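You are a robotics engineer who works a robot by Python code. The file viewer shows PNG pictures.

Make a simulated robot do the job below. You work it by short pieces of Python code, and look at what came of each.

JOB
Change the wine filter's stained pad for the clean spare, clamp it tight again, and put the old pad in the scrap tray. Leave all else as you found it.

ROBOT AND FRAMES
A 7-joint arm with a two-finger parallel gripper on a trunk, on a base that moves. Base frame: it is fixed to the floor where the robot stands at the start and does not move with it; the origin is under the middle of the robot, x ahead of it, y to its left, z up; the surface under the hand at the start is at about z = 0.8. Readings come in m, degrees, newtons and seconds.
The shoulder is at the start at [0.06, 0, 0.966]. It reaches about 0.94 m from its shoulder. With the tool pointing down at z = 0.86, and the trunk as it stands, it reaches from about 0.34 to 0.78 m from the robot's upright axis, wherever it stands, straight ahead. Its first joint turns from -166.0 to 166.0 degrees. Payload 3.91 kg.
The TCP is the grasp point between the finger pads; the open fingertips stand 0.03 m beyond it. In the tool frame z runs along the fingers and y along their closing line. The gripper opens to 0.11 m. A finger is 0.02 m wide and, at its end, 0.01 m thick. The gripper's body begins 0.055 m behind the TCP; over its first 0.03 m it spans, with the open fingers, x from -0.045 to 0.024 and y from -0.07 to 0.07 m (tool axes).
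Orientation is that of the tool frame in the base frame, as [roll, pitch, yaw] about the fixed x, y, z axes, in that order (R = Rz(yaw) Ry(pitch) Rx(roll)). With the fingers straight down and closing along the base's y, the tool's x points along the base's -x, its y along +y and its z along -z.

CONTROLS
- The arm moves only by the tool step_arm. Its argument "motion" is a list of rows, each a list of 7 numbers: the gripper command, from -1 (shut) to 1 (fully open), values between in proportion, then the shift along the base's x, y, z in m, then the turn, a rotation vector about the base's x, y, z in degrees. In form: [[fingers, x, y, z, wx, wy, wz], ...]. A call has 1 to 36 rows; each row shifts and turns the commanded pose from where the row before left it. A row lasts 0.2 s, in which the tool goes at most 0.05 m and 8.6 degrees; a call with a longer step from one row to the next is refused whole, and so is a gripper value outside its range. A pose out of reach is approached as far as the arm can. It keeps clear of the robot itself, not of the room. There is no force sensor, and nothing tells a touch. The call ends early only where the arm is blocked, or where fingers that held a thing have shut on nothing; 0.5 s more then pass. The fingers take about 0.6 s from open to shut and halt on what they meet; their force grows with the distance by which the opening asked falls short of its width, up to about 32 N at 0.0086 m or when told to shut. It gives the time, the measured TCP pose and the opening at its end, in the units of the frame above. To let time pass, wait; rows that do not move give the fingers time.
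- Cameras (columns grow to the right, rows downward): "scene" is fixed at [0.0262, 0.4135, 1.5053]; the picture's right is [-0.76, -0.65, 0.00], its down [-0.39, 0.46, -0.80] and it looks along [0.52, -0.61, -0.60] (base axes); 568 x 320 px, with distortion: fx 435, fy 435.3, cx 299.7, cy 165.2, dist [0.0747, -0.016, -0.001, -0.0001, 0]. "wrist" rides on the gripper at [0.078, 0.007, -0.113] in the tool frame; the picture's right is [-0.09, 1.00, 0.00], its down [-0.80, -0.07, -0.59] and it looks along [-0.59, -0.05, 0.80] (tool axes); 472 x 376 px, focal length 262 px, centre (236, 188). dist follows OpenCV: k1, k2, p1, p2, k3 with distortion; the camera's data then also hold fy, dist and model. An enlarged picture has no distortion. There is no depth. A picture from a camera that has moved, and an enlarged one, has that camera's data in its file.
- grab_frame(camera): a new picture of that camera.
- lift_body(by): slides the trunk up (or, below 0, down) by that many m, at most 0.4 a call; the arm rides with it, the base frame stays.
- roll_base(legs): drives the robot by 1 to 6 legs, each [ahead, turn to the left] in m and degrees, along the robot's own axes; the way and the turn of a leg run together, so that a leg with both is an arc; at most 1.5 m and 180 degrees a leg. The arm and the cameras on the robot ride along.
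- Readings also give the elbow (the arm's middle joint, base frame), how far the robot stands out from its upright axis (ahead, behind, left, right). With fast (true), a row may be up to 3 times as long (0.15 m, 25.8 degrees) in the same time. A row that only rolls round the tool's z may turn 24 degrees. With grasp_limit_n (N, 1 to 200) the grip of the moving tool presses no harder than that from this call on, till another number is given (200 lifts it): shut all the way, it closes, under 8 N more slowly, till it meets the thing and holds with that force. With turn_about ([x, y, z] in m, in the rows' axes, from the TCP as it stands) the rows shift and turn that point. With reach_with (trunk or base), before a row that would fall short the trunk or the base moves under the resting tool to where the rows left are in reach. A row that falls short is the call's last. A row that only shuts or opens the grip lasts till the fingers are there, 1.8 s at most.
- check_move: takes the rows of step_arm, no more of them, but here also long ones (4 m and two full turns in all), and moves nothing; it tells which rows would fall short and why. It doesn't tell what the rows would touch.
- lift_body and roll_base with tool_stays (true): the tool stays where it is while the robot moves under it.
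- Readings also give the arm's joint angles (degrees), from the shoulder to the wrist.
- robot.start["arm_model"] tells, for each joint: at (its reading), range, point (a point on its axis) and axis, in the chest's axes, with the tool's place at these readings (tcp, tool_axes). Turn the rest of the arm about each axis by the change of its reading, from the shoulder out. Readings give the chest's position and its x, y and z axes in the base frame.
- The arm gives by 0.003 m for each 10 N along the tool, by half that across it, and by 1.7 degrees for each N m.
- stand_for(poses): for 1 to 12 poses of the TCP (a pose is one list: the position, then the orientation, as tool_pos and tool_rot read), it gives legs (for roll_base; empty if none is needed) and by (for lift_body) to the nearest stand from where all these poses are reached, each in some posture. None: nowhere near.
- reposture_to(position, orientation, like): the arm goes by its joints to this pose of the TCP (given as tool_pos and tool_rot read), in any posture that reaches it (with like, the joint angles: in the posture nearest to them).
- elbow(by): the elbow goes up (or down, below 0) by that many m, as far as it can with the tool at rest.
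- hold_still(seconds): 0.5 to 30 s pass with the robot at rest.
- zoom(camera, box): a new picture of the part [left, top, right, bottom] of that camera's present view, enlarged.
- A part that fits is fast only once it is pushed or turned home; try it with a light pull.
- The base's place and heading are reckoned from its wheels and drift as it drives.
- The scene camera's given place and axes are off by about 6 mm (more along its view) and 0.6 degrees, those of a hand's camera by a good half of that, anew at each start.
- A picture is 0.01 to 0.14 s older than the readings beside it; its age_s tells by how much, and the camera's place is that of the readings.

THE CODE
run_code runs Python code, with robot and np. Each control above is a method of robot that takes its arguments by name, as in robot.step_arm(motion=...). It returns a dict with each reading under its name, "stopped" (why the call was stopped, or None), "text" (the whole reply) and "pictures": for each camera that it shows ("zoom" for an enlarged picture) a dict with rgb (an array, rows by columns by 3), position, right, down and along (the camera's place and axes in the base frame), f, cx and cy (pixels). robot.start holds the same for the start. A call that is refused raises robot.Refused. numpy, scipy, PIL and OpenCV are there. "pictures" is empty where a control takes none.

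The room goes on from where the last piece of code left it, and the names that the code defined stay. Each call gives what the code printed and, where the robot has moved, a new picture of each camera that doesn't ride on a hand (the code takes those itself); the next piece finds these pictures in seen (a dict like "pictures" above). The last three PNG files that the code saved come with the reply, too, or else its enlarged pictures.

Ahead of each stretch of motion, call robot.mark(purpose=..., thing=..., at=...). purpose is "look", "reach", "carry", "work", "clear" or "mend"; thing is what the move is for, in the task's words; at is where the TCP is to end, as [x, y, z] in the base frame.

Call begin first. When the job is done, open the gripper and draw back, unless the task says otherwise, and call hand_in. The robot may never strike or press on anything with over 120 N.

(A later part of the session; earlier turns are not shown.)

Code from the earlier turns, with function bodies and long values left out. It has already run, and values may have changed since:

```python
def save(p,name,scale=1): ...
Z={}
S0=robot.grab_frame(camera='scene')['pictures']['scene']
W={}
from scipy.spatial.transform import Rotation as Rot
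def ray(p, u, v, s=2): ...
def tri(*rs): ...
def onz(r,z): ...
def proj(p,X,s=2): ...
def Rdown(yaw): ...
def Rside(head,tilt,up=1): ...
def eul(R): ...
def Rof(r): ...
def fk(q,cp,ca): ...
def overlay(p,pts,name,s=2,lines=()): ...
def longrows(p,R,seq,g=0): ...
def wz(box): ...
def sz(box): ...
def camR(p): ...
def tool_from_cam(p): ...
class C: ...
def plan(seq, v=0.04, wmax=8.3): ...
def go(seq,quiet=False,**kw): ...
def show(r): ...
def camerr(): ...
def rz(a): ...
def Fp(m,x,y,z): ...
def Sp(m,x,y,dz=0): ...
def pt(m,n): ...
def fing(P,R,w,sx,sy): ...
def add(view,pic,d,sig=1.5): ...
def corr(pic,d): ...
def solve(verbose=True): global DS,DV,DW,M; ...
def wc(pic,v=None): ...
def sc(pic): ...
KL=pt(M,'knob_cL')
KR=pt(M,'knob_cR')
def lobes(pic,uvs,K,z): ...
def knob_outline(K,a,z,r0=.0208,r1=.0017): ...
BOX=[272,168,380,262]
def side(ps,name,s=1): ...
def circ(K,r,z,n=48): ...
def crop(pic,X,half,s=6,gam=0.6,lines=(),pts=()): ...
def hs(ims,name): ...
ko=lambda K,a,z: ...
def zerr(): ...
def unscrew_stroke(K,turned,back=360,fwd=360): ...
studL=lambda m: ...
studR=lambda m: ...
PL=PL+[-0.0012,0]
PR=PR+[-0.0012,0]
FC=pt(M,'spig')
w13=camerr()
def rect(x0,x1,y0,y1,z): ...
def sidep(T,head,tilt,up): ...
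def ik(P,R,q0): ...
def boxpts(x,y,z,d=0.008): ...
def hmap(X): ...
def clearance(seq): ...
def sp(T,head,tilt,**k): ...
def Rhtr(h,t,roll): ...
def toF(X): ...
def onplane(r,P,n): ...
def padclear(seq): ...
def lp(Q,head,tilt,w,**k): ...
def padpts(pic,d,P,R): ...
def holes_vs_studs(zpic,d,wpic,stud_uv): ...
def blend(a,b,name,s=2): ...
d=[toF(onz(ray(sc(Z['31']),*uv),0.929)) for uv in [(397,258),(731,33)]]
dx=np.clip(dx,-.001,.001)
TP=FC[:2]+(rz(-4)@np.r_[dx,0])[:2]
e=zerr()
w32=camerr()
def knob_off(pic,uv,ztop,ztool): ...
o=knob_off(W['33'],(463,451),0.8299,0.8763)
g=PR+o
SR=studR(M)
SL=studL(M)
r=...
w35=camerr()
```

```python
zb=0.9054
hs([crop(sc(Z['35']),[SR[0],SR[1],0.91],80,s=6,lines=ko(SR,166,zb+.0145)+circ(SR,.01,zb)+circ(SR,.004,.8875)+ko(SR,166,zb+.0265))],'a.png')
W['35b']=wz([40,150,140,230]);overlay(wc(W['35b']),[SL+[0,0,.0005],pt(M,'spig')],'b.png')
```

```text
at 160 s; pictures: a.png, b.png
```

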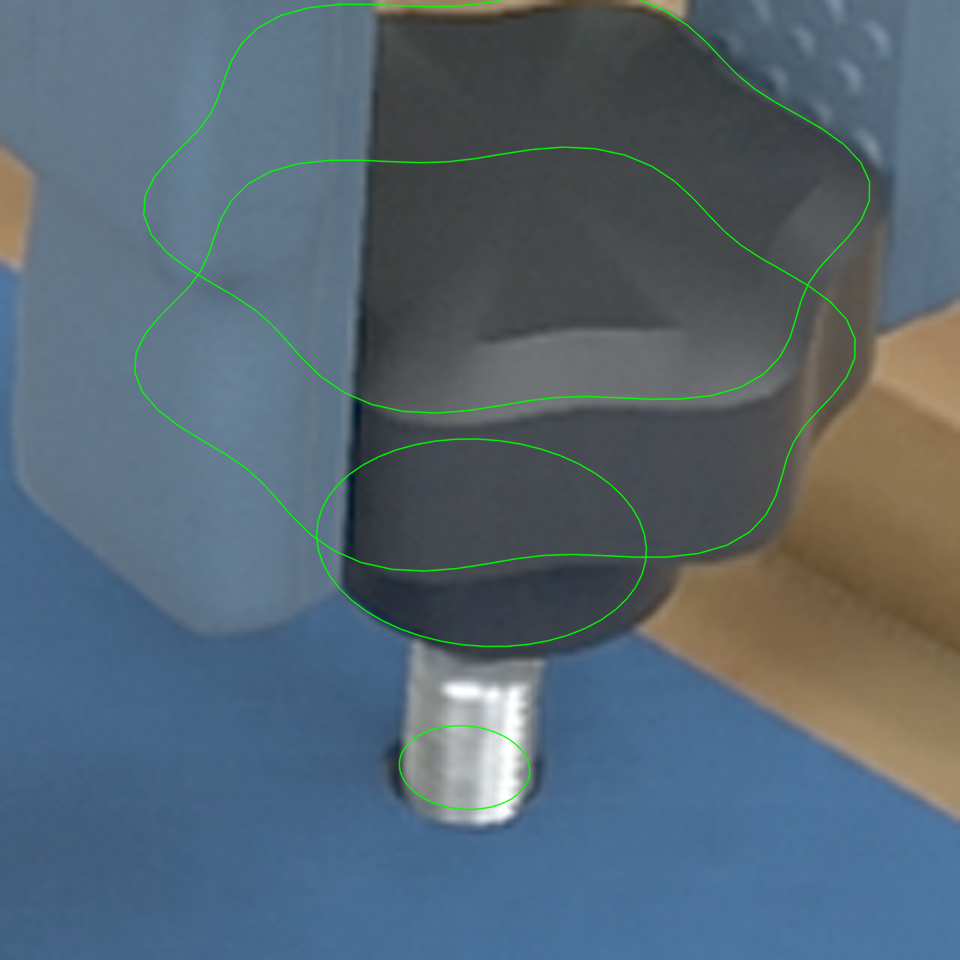

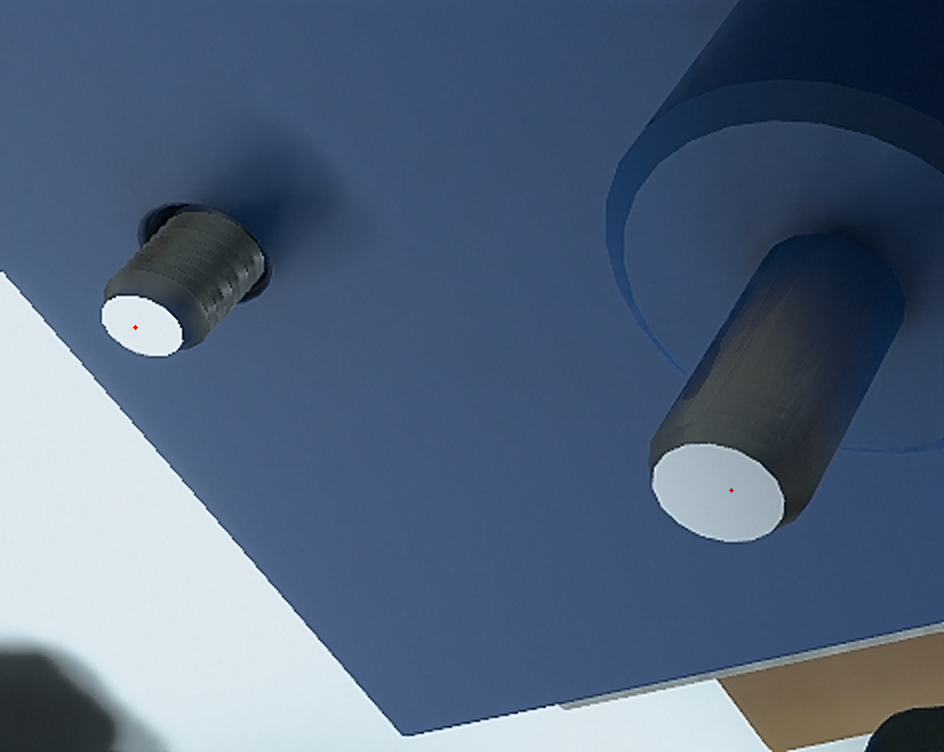

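```python
a=C.p[:2]+[0.0008,0.0005]
robot.mark(purpose='carry',thing='right clamp knob (onto its stud)',at=[*a,0.9322])
r=go([dict(p=[*a,0.942]),dict(p=[*a,0.9322],n=4)]);e=zerr();print(e)
def kview(K,yaw,turned,box,s=3):
    z=sz(box);return crop(sc(z),[K[0],K[1],0.905],70,s=s,lines=ko(K,yaw,.9019+turned/360*.00125))
BR=[298,160,393,213];BL=[255,188,350,241]
ims=[kview(KR,166,1600,BR)]
if e[2]<4.5:
    robot.mark(purpose='work',thing='right clamp knob (screw on)',at=[SR[0],SR[1],0.931])
    r=go([dict(rv=[0,0,-360],p=[SR[0],SR[1]-.0002,0.931],wmax=20)]);print(zerr())
    ims.append(kview(KR,166,1310,BR))
hs(ims,'a.png');W['36']=wz([170,100,300,220]);blend(W['35'],W['36'],'b.png')
```

```text
t 161.5 cmd [ 0.4377 -0.2028  0.9322] err mm [0.5 0.4 3. ] rot err [-0.32 -0.02 -0.1 ] w 0.0404 q [51.0, 64.1, 75.9, 67.4, -61.0, 88.3, -153.3]
[0.3183 0.2038 2.1693]
t 165.7 cmd [ 0.4369 -0.2032  0.931 ] err mm [0.3 0.2 2.3] rot err [-0.22 -0.05  0.4 ] w 0.0404 q [15.5, 43.2, -6.1, 67.5, 4.3, 69.4, 172.2]
[1.1088 0.3748 2.1079]
at 166 s; pictures: scene, a.png, b.png
```

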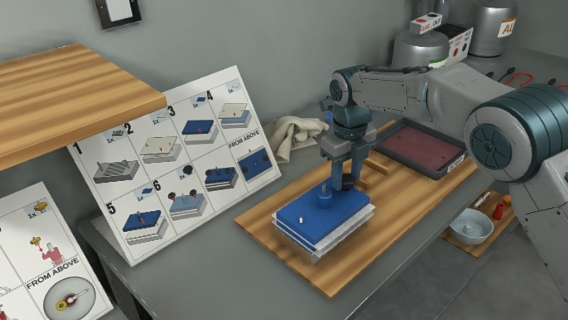

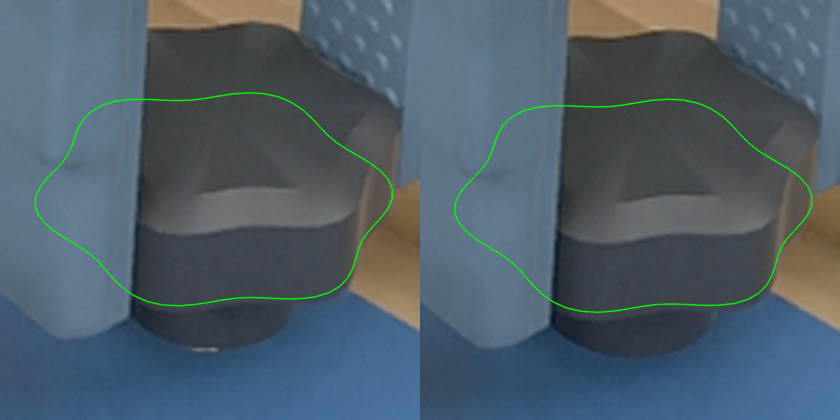

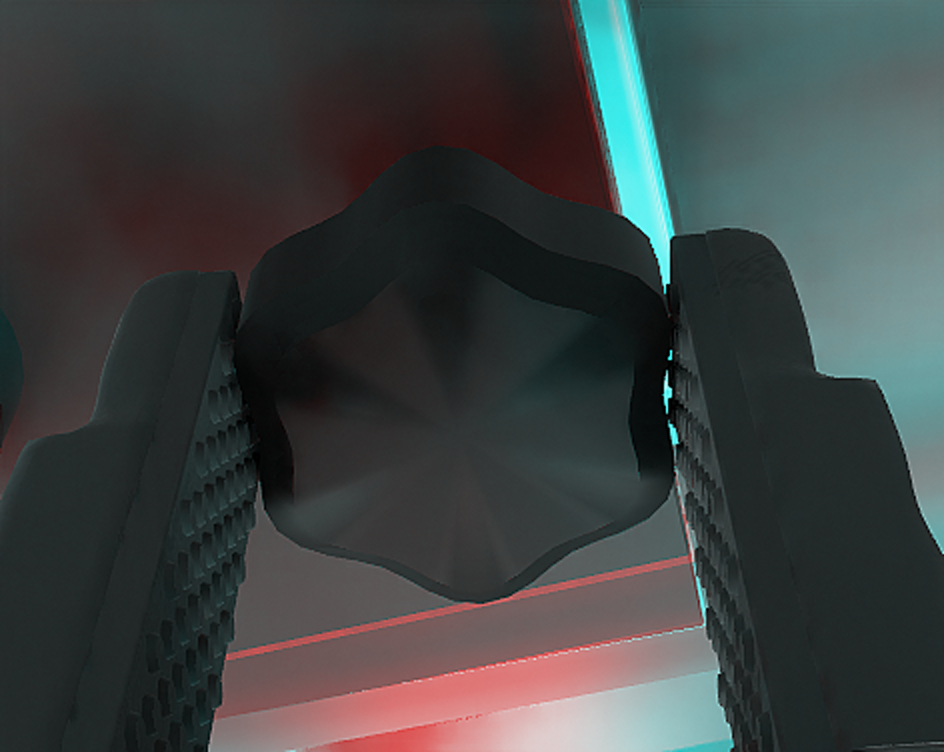

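```python
def screw_stroke(K,left,back=360,fwd=360):
    z0=0.9285+left/360*0.00125
    r=go([dict(w=0.056,now=True),dict(rv=[0,0,back],p=[K[0],K[1],z0],wmax=23.5),dict(w=0,now=True),dict(rv=[0,0,-fwd],p=[K[0],K[1],z0-fwd/360*0.00125],wmax=21)])
    return left-fwd,r
AR=SR[:2]+[-0.0002,-0.0003]
left=1200
robot.mark(purpose='work',thing='right clamp knob (screw on)',at=[*AR,0.93])
for fwd in (360,350):
    left,r=screw_stroke(AR,left,fwd=fwd);print(zerr())
    if r['stopped']: break
Z['37']=sz(BOX);Z['37b']=sz([275,185,370,238])
hs([crop(sc(z),KR-[0,0,.012],44,s=6,lines=ko(KR,-4,.9019)) for z in (Z['5'],Z['37'])],'a.png')
hs([crop(sc(z),KR-[0,0,.024],60,s=5,lines=ko(KR,-4,.9019)) for z in (Z['9'],Z['37b'])],'b.png')
```

```text
t 174.2 cmd [ 0.4367 -0.2033  0.9314] err mm [0.6 1.  1.4] rot err [-0.39  0.1  -0.1 ] w 0.0404 q [14.5, 43.3, -7.5, 67.7, 5.0, 69.2, 172.4]
[0.6896 1.0921 1.1632]
t 182.5 cmd [ 0.4367 -0.2033  0.9302] err mm [ 0.7  0.8 -0.4] rot err [-0.29  0.12 -0.4 ] w 0.0404 q [15.0, 43.5, -6.6, 67.8, 4.4, 68.9, 163.0]
[ 1.3441  0.949  -0.7609]
at 182 s; pictures: scene, a.png, b.png
```

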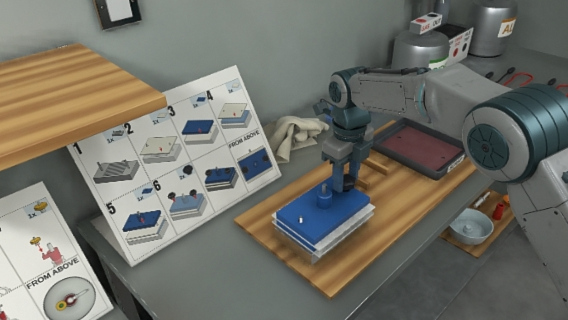

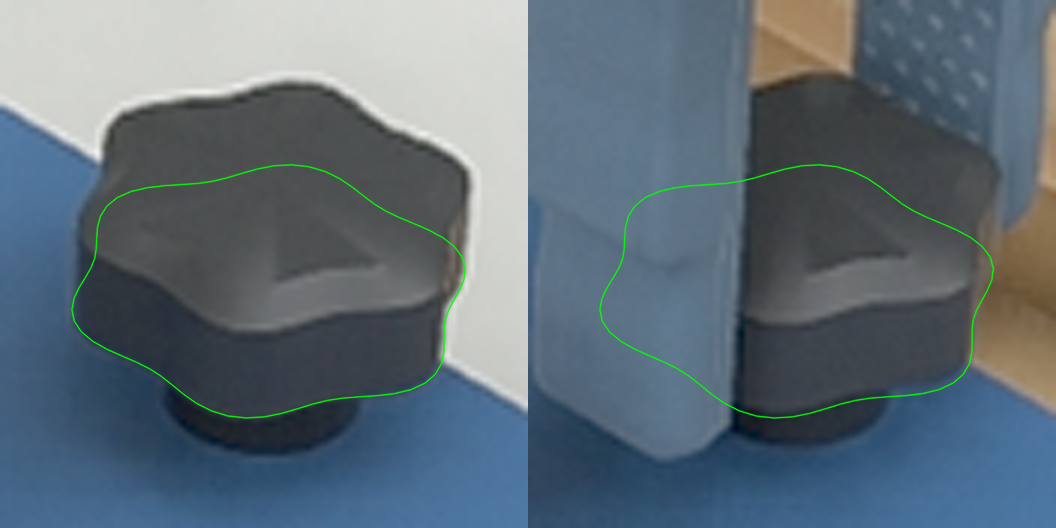

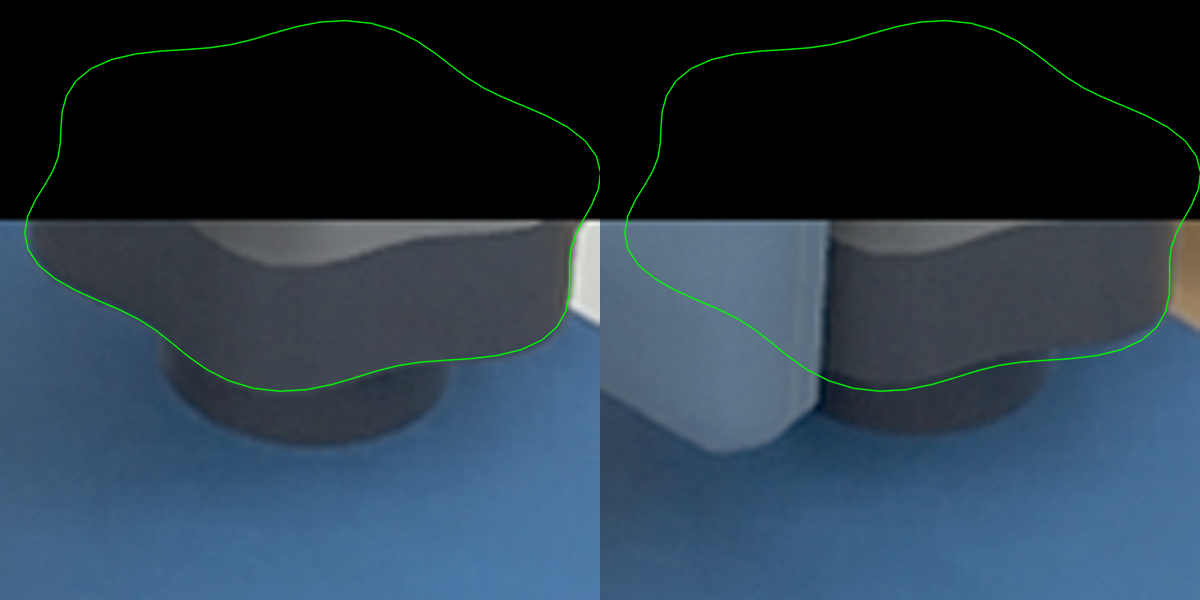

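```python
left=365
left,r=screw_stroke(AR,left,back=240,fwd=220)
left,r=screw_stroke(AR,left,back=240,fwd=85)
def lag():
    p=robot.grab_frame(camera='wrist')['pictures']['wrist'];P,R=tool_from_cam(p)
    return (Rot.from_matrix(R@C.R.T).as_rotvec(degrees=True)[2]+Rot.from_matrix(Rof(C.r)@C.R.T).as_rotvec(degrees=True)[2])/2
W['38']=wz([170,100,300,220]);print(left,lag())
robot.mark(purpose='work',thing='right clamp knob (tighten)',at=[*AR,0.9285])
for i in range(8):
    if lag()>0.9 or C.r['gripper_width']>0.0412 or C.r['stopped']: break
    r=go([dict(rv=[0,0,-12],wmax=6)],quiet=True);left-=12;print(left,round(lag(),2),r['gripper_width'])
W['39']=wz([170,100,300,220]);Z['39']=sz(BOX)
side([W['38'],W['39']],'a.png',1.3);blend(Z['37'],Z['39'],'b.png')
```

```text
t 188.6 cmd [ 0.4367 -0.2033  0.929 ] err mm [-0.2 -0.3 -0.1] rot err [-0.19 -0.05 -0.2 ] w 0.0404 q [17.4, 43.1, -2.3, 68.4, 1.4, 68.4, 144.6]
t 193.6 cmd [ 0.4367 -0.2033  0.9287] err mm [ 1.3  0.2 -0.5] rot err [ 0.28 -0.15 -0.2 ] w 0.0404 q [36.1, 46.9, 32.3, 67.9, -24.0, 71.5, 4.6]
60 -0.22581212886173171
48 0.01 0.0404
36 -0.04 0.0404
24 -0.07 0.0404
12 -0.27 0.0404
0 -0.26 0.0404
-12 0.04 0.0404
-24 0.63 0.0404
-36 1.08 0.0407
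at 200 s; pictures: scene, a.png, b.png
```

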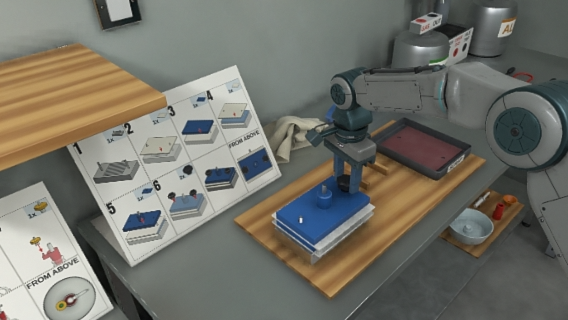

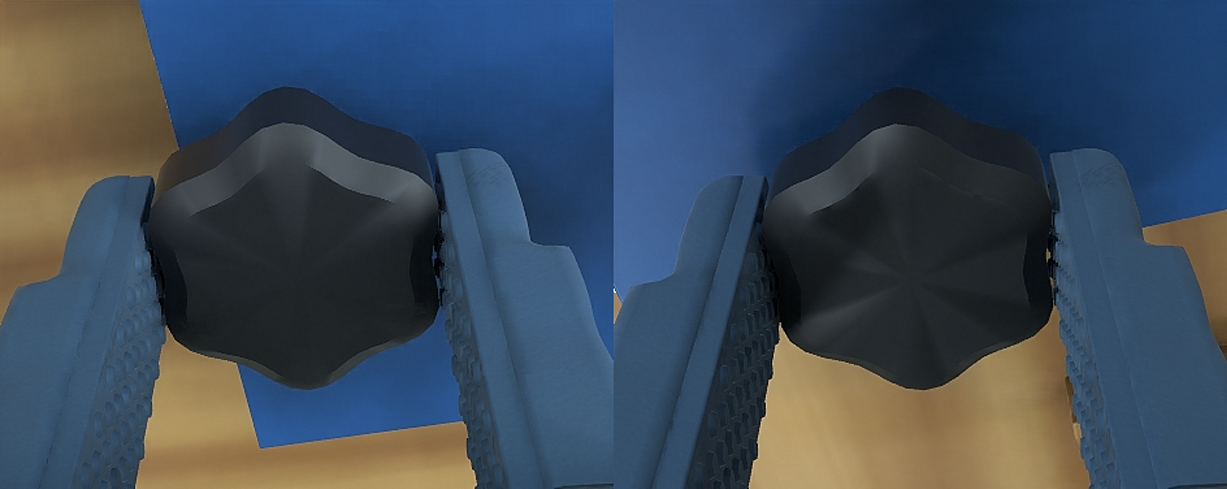

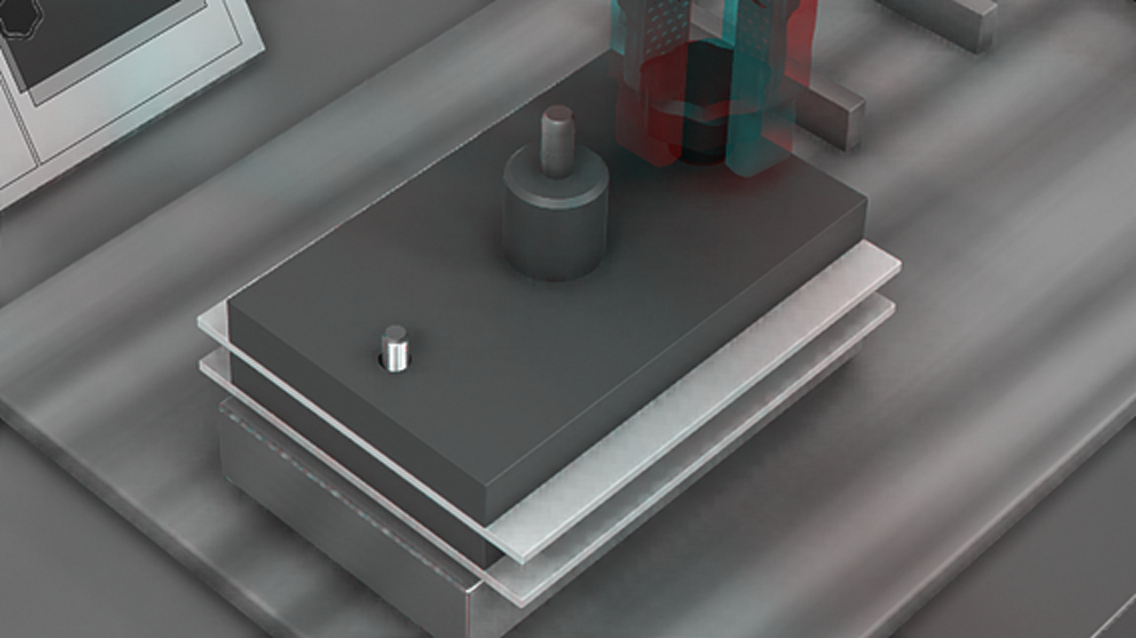

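```python
for i in range(2):
    r=go([dict(rv=[0,0,-10],wmax=5)],quiet=True);left-=10;print(left,round(lag(),2),r['gripper_width'])
    if lag()>1.8 or C.r['gripper_width']>0.0414 or C.r['stopped']: break
W['40']=wz([170,100,300,220]);Z['40']=sz(BOX)
blend(W['38'],W['40'],'a.png');blend(Z['37'],Z['40'],'b.png');show(r)
```

```text
-46 0.86 0.04
-56 1.68 0.0394
t 200.9 cmd [ 0.4367 -0.2033  0.9287] err mm [ 0.9  2.1 -2.3] rot err [-0.08  0.06  1.7 ] w 0.0394 q [22.5, 43.6, 6.9, 68.0, -5.2, 68.8, 107.7]
at 201 s; pictures: scene, a.png, b.png
```

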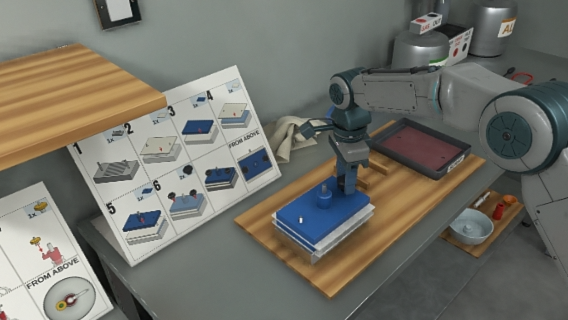

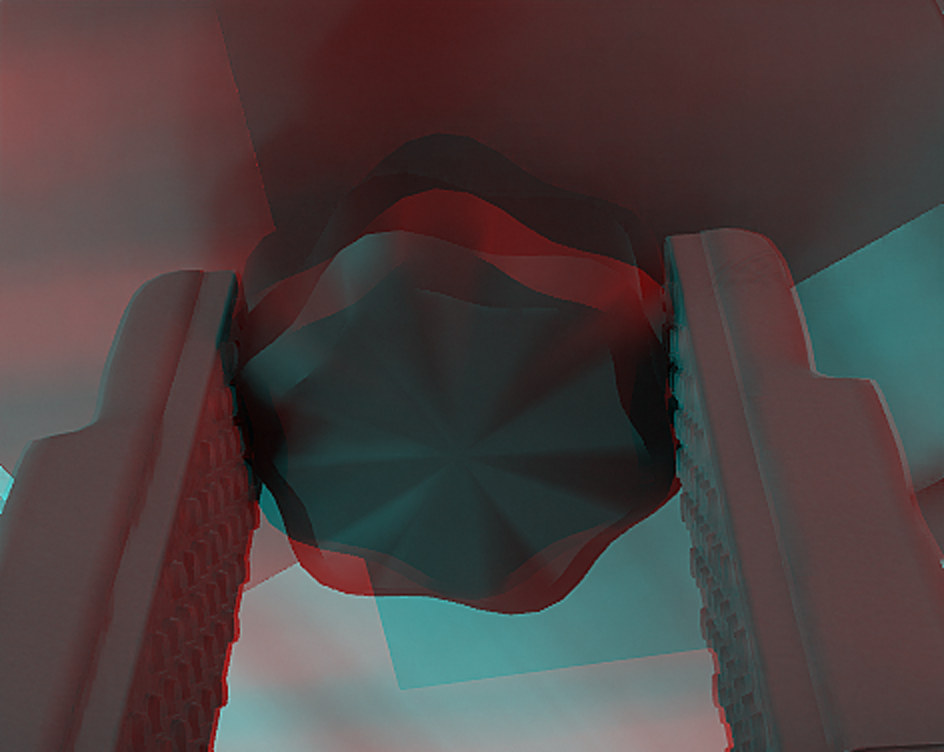

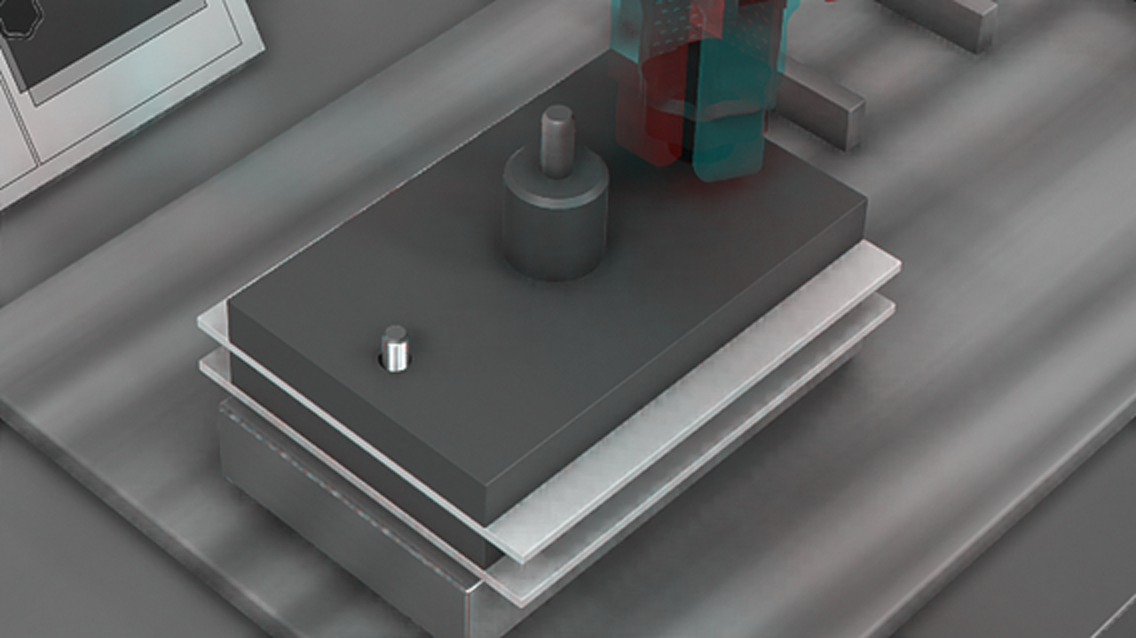

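```python
robot.mark(purpose='clear',thing='right clamp knob',at=[*AR,0.975])
go([dict(w=0.058,now=True),dict(p=[*AR,0.975],n=2)],quiet=True)
W['41']=wz([170,70,300,190]);Z['41']=sz(BOX)
yaw=eul(C.R@Rdown(0).T)[2];d=56-yaw;print(yaw,d)
robot.mark(purpose='reach',thing='left clamp knob',at=[*PL,0.875])
r=go([dict(p=[0.405,-0.16,0.99],rv=[0,0,d*0.22]),dict(p=[0.36,0.03,0.97],rv=[0,0,d*0.45]),dict(p=[PL[0]+.001,PL[1]-.008,0.90],rv=[0,0,d*0.29]),dict(p=[*PL,0.875],rv=[0,0,d*0.04],w=0.056)])
W['42']=wz([170,70,300,190]);camerr()
overlay(wc(W['42']),[[*PL,0.83]],'a.png',lines=ko(PL,-4,.8272))
overlay(wc(W['41']),[KR],'b.png',lines=ko(KR,10,.914));save(Z['41'],'c.png',2)
```

```text
-125.00000000000001 181.0
t 207.3 cmd [0.3438 0.135  0.875 ] err mm [ 0.9  1.5 -2.2] rot err [ 0.22 -0.03  0.  ] w 0.0574 q [18.2, 40.4, 47.5, 99.4, -34.9, 56.1, -13.3]
cam-derived [0.3449 0.1366 0.8744] err mm [ 1.1  1.6 -0.6] [ 0.1  -0.12  0.12]
at 207 s; pictures: scene, a.png, b.png, c.png
```

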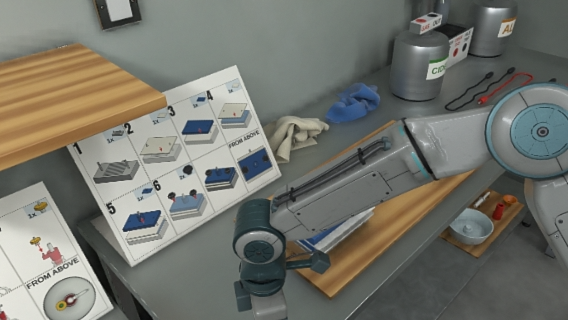

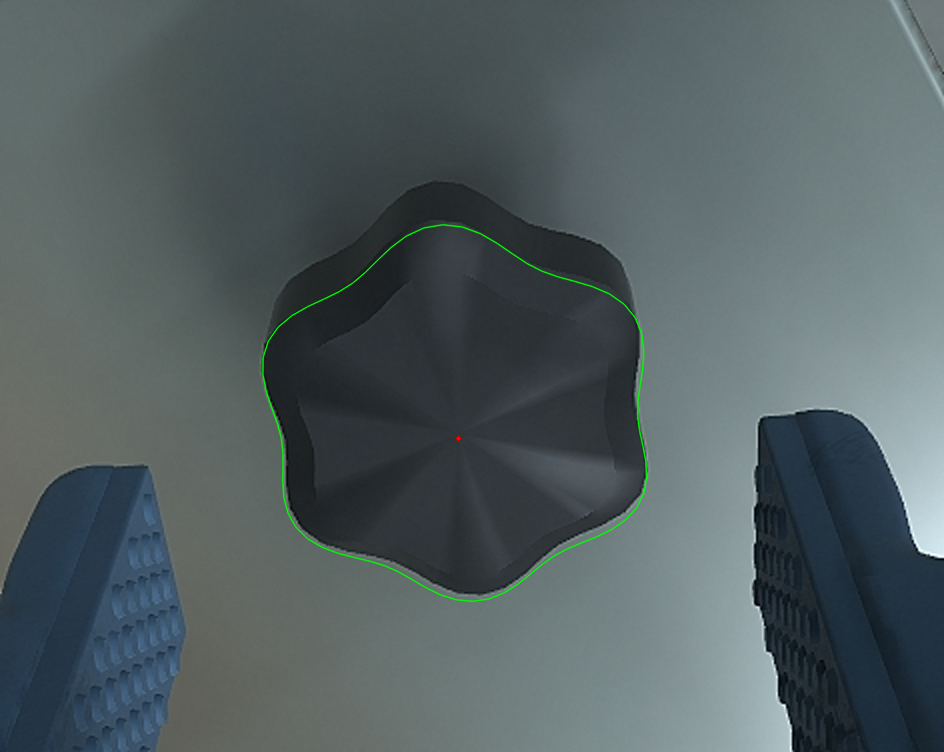

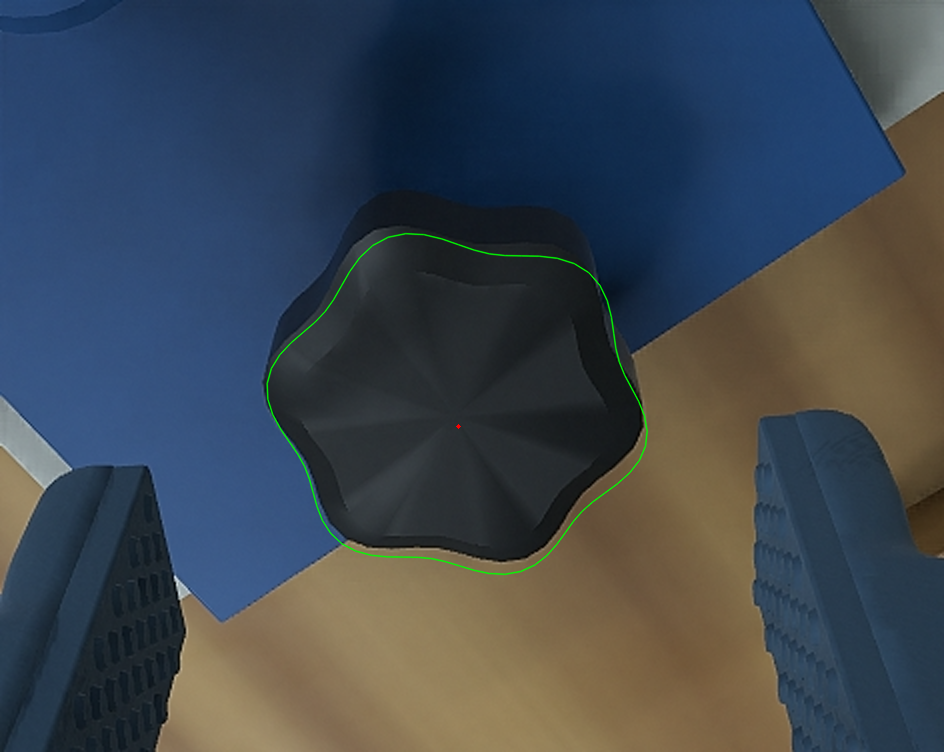

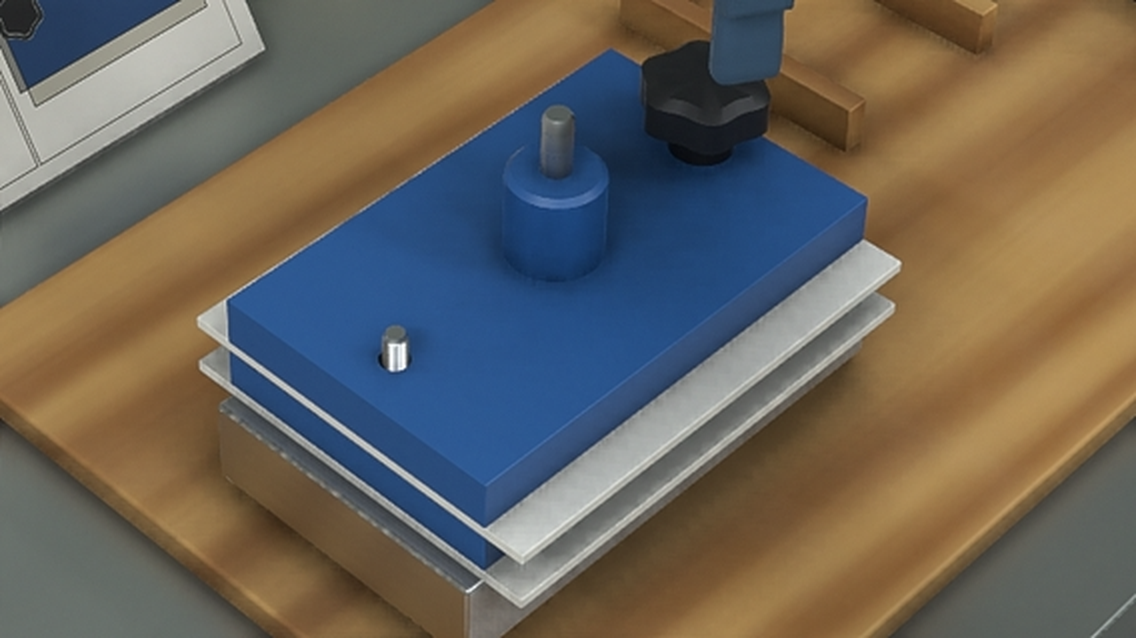

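```python
o=knob_off(W['42'],(457,436),0.8299,0.8738);print(o)
C.p=C.p+np.array([0.0009,0.0014,-0.0012]);g=C.p[:2]+o;print(g,PL)
robot.mark(purpose='reach',thing='left clamp knob',at=[*g,0.8417])
r=go([dict(p=[*g,0.8417],n=3),dict(w=0,now=True)])
if 0.039<r['gripper_width']<0.042:
    robot.mark(purpose='carry',thing='left clamp knob (onto its stud)',at=[SL[0],SL[1],0.947])
    r=go([dict(p=[*g,0.865],n=2),dict(p=[0.385,0.06,0.955],rv=[0,0,49]),dict(p=[SL[0]-.003,SL[1]+.008,0.965],rv=[0,0,55]),dict(p=[SL[0],SL[1],0.947],rv=[0,0,16],n=3)])
w43=camerr();W['43']=wz([170,100,300,220]);Z['43']=sz(BL)
zb=0.9056
hs([crop(sc(Z['43']),[SL[0],SL[1],0.91],80,s=6,lines=ko(SL,176,zb+.0145)+circ(SL,.01,zb)+circ(SL,.004,.8875)+ko(SL,176,zb+.0265))],'a.png')
blend(W['35'],W['43'],'b.png')
```

```text
[-0.0013 -0.0021]
[0.3434 0.1343] [0.3438 0.135 ]
t 209.1 cmd [0.3434 0.1343 0.8417] err mm [ 0.   1.  -0.9] rot err [ 0.22 -0.03 -0.1 ] w 0.0405 q [17.0, 42.6, 45.0, 101.0, -37.0, 52.2, -11.8]
t 213.2 cmd [ 0.4466 -0.0637  0.947 ] err mm [ 1.7  0.3 -1. ] rot err [-0.31 -0.08  0.2 ] w 0.0405 q [39.8, 57.3, 69.9, 72.8, -53.0, 83.4, -151.2]
cam-derived [ 0.4478 -0.0634  0.9459] err mm [ 1.2  0.3 -1.1] [-0.32 -0.07  0.06]
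at 213 s; pictures: scene, a.png, b.png
```

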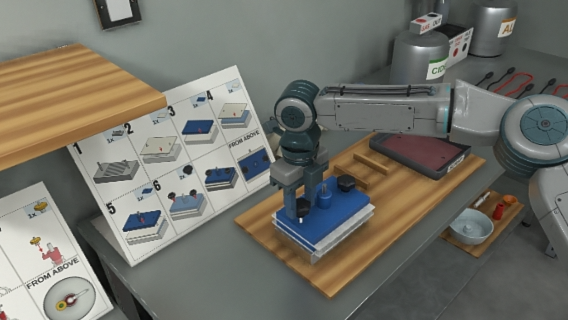

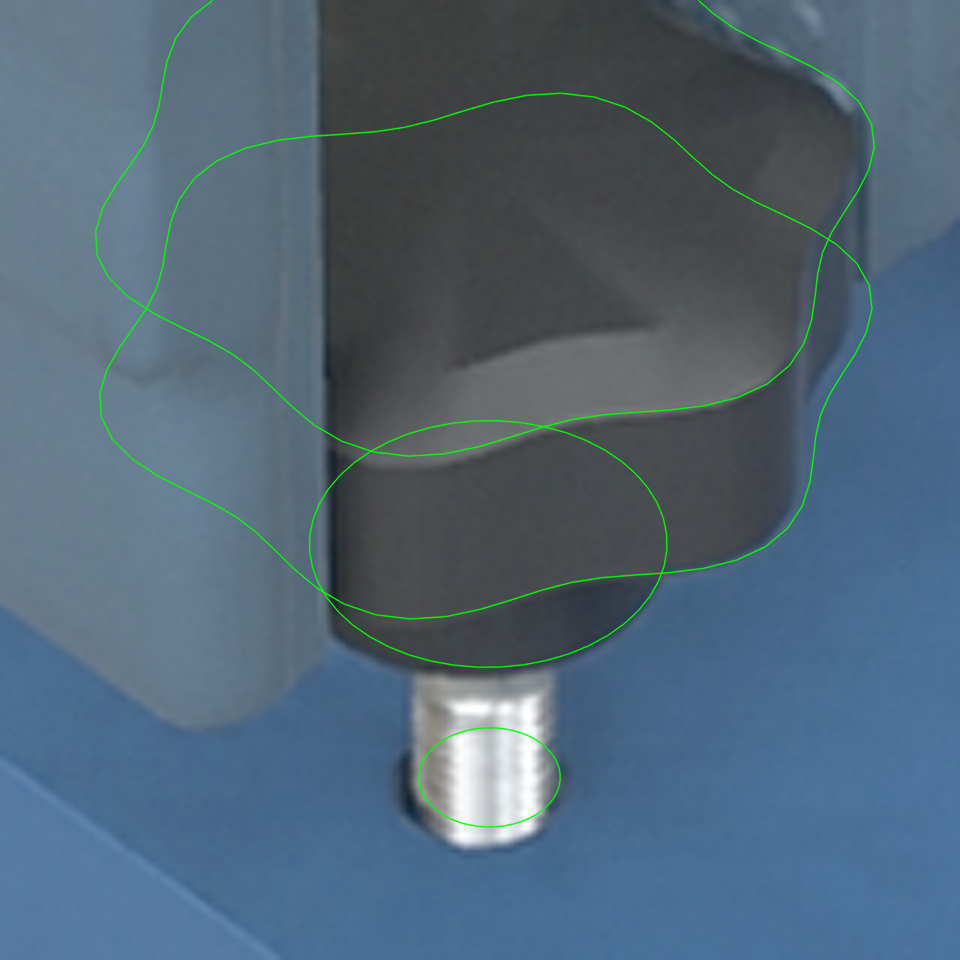

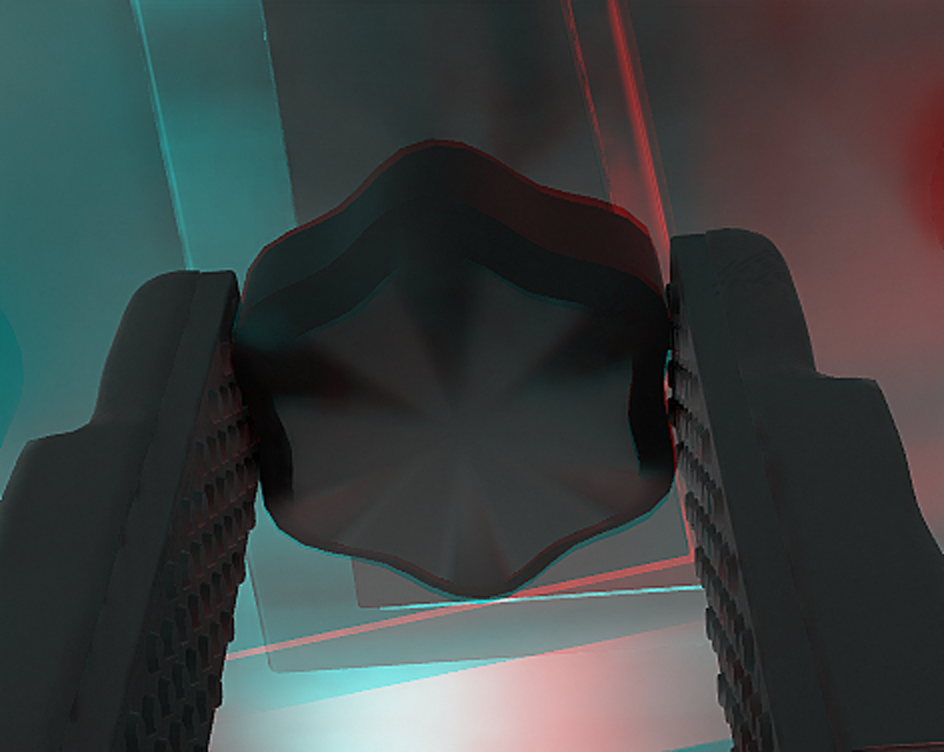

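```python
a=C.p[:2]+[-0.0005,-0.0002];AL=SL[:2]+[-0.0007,-0.0002]
robot.mark(purpose='carry',thing='left clamp knob (onto its stud)',at=[*a,0.932])
r=go([dict(p=[*a,0.942]),dict(p=[*a,0.932],n=4)]);e=zerr();print(e)
ims=[kview(KL,176,1440,BL)]
if e[2]<3.5:
    robot.mark(purpose='work',thing='left clamp knob (screw on)',at=[*AL,0.931])
    r=go([dict(rv=[0,0,-360],p=[*AL,0.9308],wmax=20)]);print(zerr())
    ims.append(kview(KL,176,1080,BL))
hs(ims,'a.png');W['44']=wz([170,100,300,220]);blend(W['43'],W['44'],'b.png')
```

```text
t 214.3 cmd [ 0.4461 -0.0639  0.932 ] err mm [0.8 0.8 2.8] rot err [-0.21 -0.09  0.1 ] w 0.0405 q [40.3, 58.6, 70.6, 74.0, -54.5, 82.7, -150.1]
[0.5402 0.6579 2.8911]
t 218.7 cmd [ 0.4459 -0.0639  0.9308] err mm [-0.1  0.1  2.7] rot err [-0.  0.  0.] w 0.0405 q [-1.7, 40.2, -12.7, 74.1, 8.8, 66.7, 172.4]
[0.8018 0.5935 3.0427]
at 219 s; pictures: scene, a.png, b.png
```

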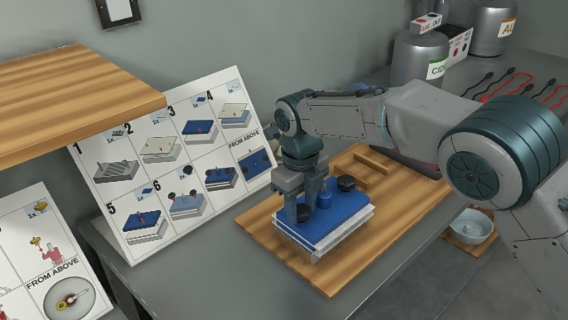

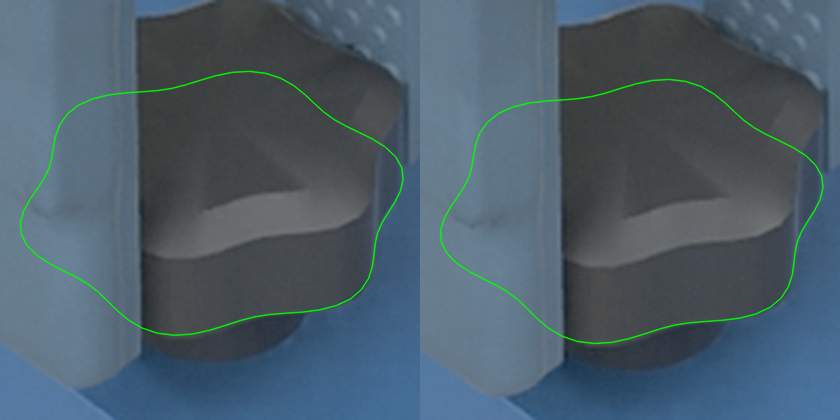

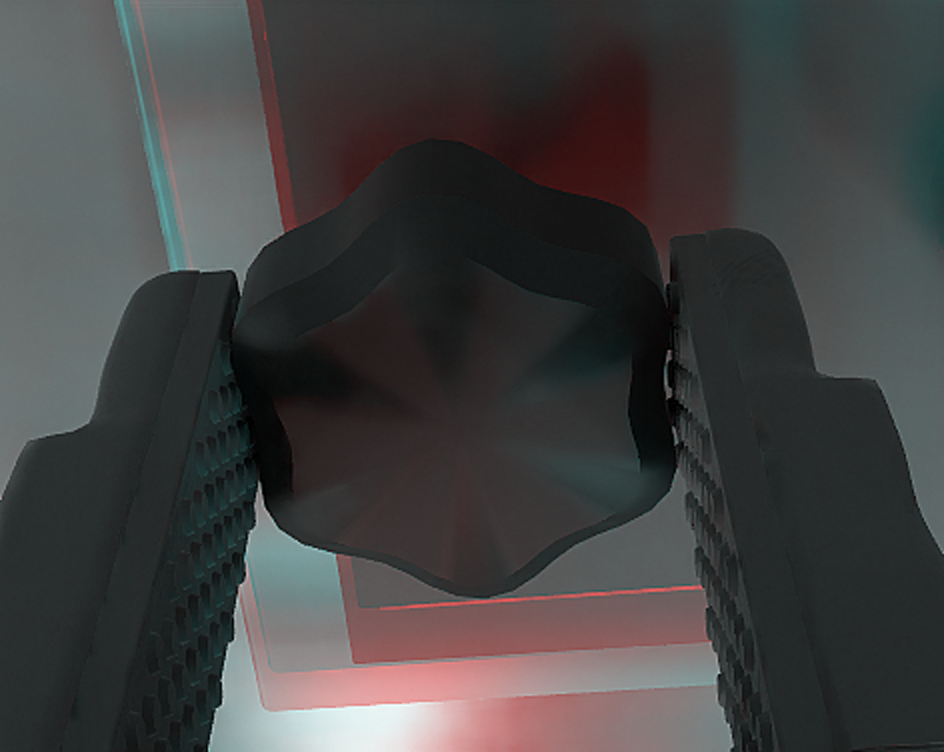

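```python
left=1080
robot.mark(purpose='work',thing='left clamp knob (screw on)',at=[*AL,0.929])
for n in (300,300,300):
    left,r=screw_stroke(AL,left,back=n,fwd=n);print(left,zerr(),lag())
    if r['stopped'] or lag()>0.7: break
Z['45']=sz(BOX);Z['45b']=sz([265,170,385,270]);W['45']=wz([170,100,300,220])
hs([crop(sc(z),KL-[0,0,.012],44,s=6,lines=ko(KL,-4,.9019)) for z in (Z['a'],Z['45b'])],'a.png')
```

```text
t 226.0 cmd [ 0.4459 -0.0639  0.9312] err mm [ 1.4  1.5 -0.8] rot err [-0.09  0.11 -0.3 ] w 0.0405 q [-2.1, 40.3, -13.4, 74.2, 9.3, 66.5, 172.3]
780 [ 1.4598  1.2835 -0.9363] -0.2736622602945049
t 233.2 cmd [ 0.4459 -0.0639  0.9302] err mm [ 1.9 -0.   0.4] rot err [-0.19  0.11 -0.1 ] w 0.0405 q [-3.4, 40.7, -15.6, 74.1, 10.7, 66.7, 171.2]
480 [1.6239 0.4725 0.6716] -0.06632083094638572
t 240.5 cmd [ 0.4459 -0.0639  0.9291] err mm [ 0.8  0.5 -1. ] rot err [-0.19  0.21  0.  ] w 0.0405 q [-4.7, 41.0, -17.9, 74.3, 12.5, 66.7, 169.9]
180 [ 0.9468  0.87   -1.105 ] 0.023638641136319215
at 240 s; pictures: scene, a.png
```

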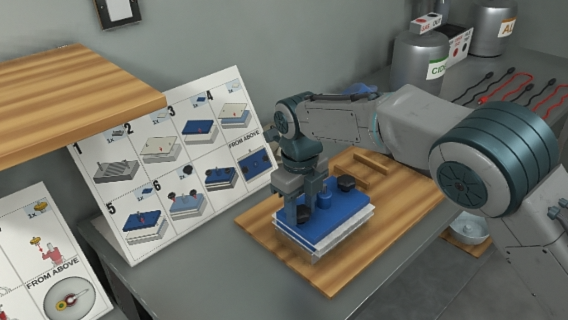

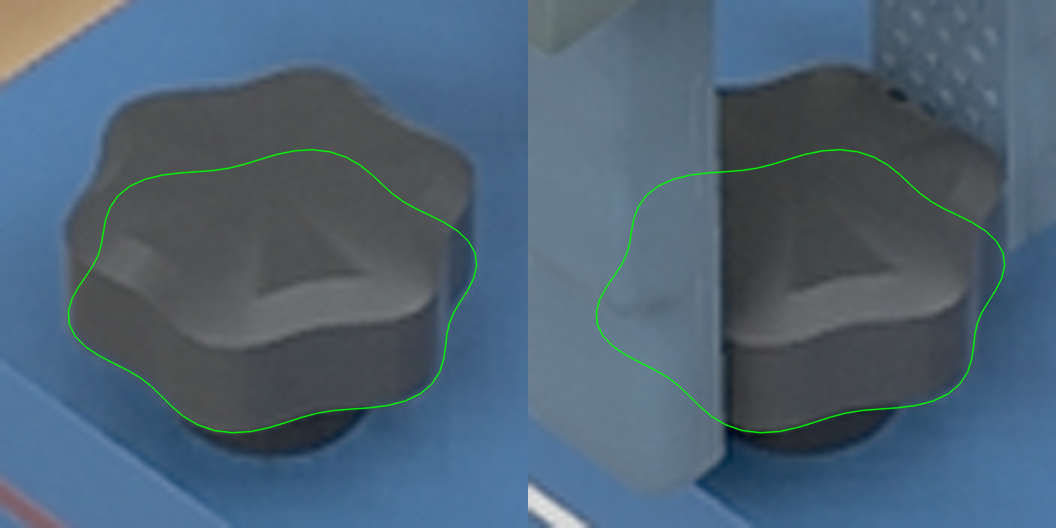

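```python
AL=AL+[-0.0006,-0.0004]
left,r=screw_stroke(AL,left,back=240,fwd=160);W['46']=wz([170,100,300,220]);print(left,lag())
robot.mark(purpose='work',thing='left clamp knob (tighten)',at=[*AL,0.9285])
for st in (24,16,12,10,10,10,10):
    if lag()>1.45 or abs(C.r['gripper_width']-0.0405)>0.0008 or C.r['stopped']: break
    if lag()>0.5: st=min(st,10)
    r=go([dict(rv=[0,0,-st],wmax=6)],quiet=True);left-=st;print(left,round(lag(),2),r['gripper_width'])
W['47']=wz([170,100,300,220]);Z['47']=sz(BOX)
side([W['46'],W['47']],'a.png',1.3);blend(Z['45'],Z['47'],'b.png');show(r)
```

```text
t 245.9 cmd [ 0.4453 -0.0643  0.9286] err mm [ 1.4  1.1 -1.9] rot err [ 0.   -0.41  0.1 ] w 0.0405 q [5.7, 39.5, -0.4, 75.2, 0.4, 64.8, 97.9]
20 0.09147710084544348
-4 -0.03 0.0405
-20 0.68 0.0405
-30 1.1 0.0405
-40 0.81 0.0402
-50 1.61 0.0394
t 250.3 cmd [ 0.4453 -0.0643  0.9286] err mm [ 0.1  0.6 -2.7] rot err [-0.1  -0.01  1.6 ] w 0.0394 q [-2.9, 40.4, -14.8, 75.0, 10.3, 65.8, 159.8]
at 250 s; pictures: scene, a.png, b.png
```

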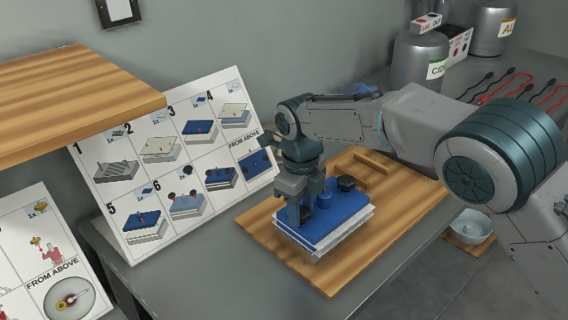

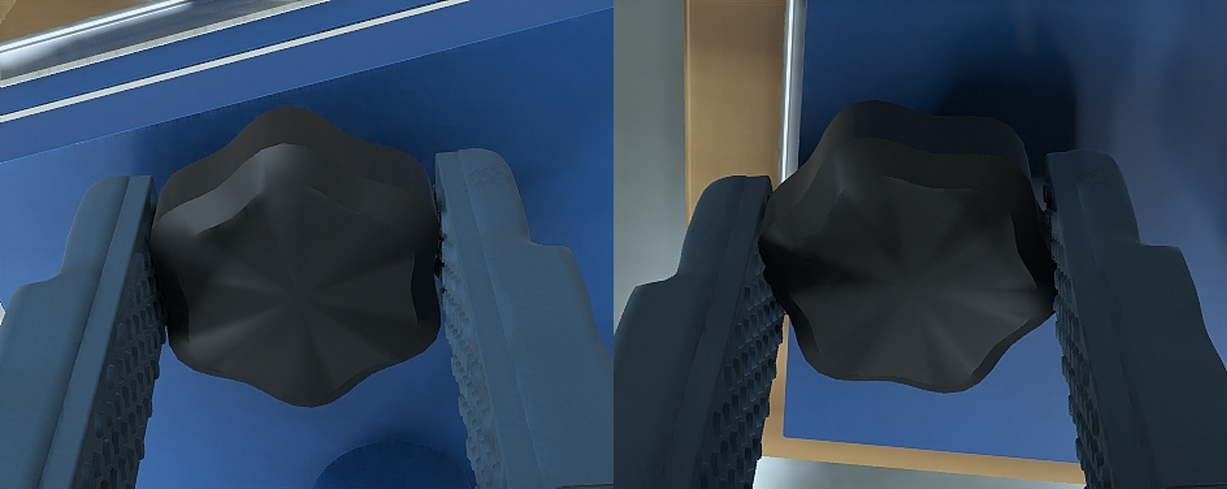

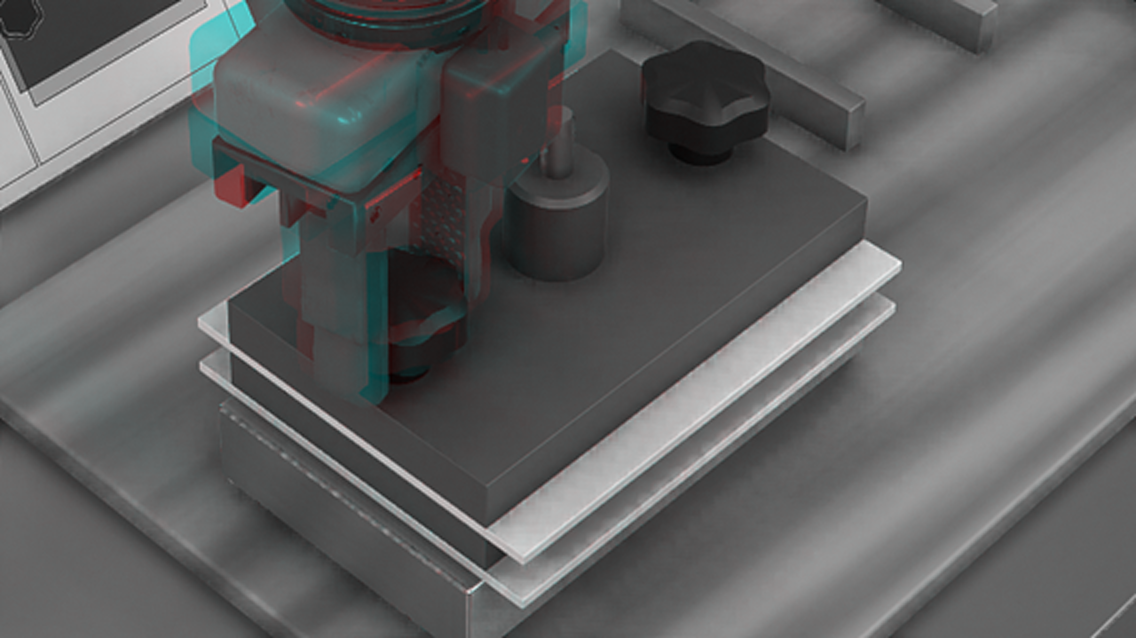

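```python
robot.mark(purpose='clear',thing='wine filter',at=[0.40,-0.075,1.08])
r=go([dict(w=0.06,now=True),dict(p=[*AL,0.985],n=3),dict(p=[0.40,-0.075,1.08],w=0.11,rv=[0,0,33],n=4)])
Z['48']=sz(BOX);save(Z['48'],'a.png',2)
S1=robot.grab_frame(camera='scene')['pictures']['scene'];blend(S0,S1,'b.png')
w49=robot.grab_frame(camera='wrist')['pictures']['wrist'];save(w49,'c.png',2)
```

```text
t 252.6 cmd [ 0.4   -0.075  1.08 ] err mm [ 0.2  1.2 -2.5] rot err [-0.16 -0.13  0.3 ] w 0.1102 q [0.7, 27.8, -10.9, 70.5, 5.0, 82.0, 129.7]
at 253 s; pictures: scene, a.png, b.png, c.png
```

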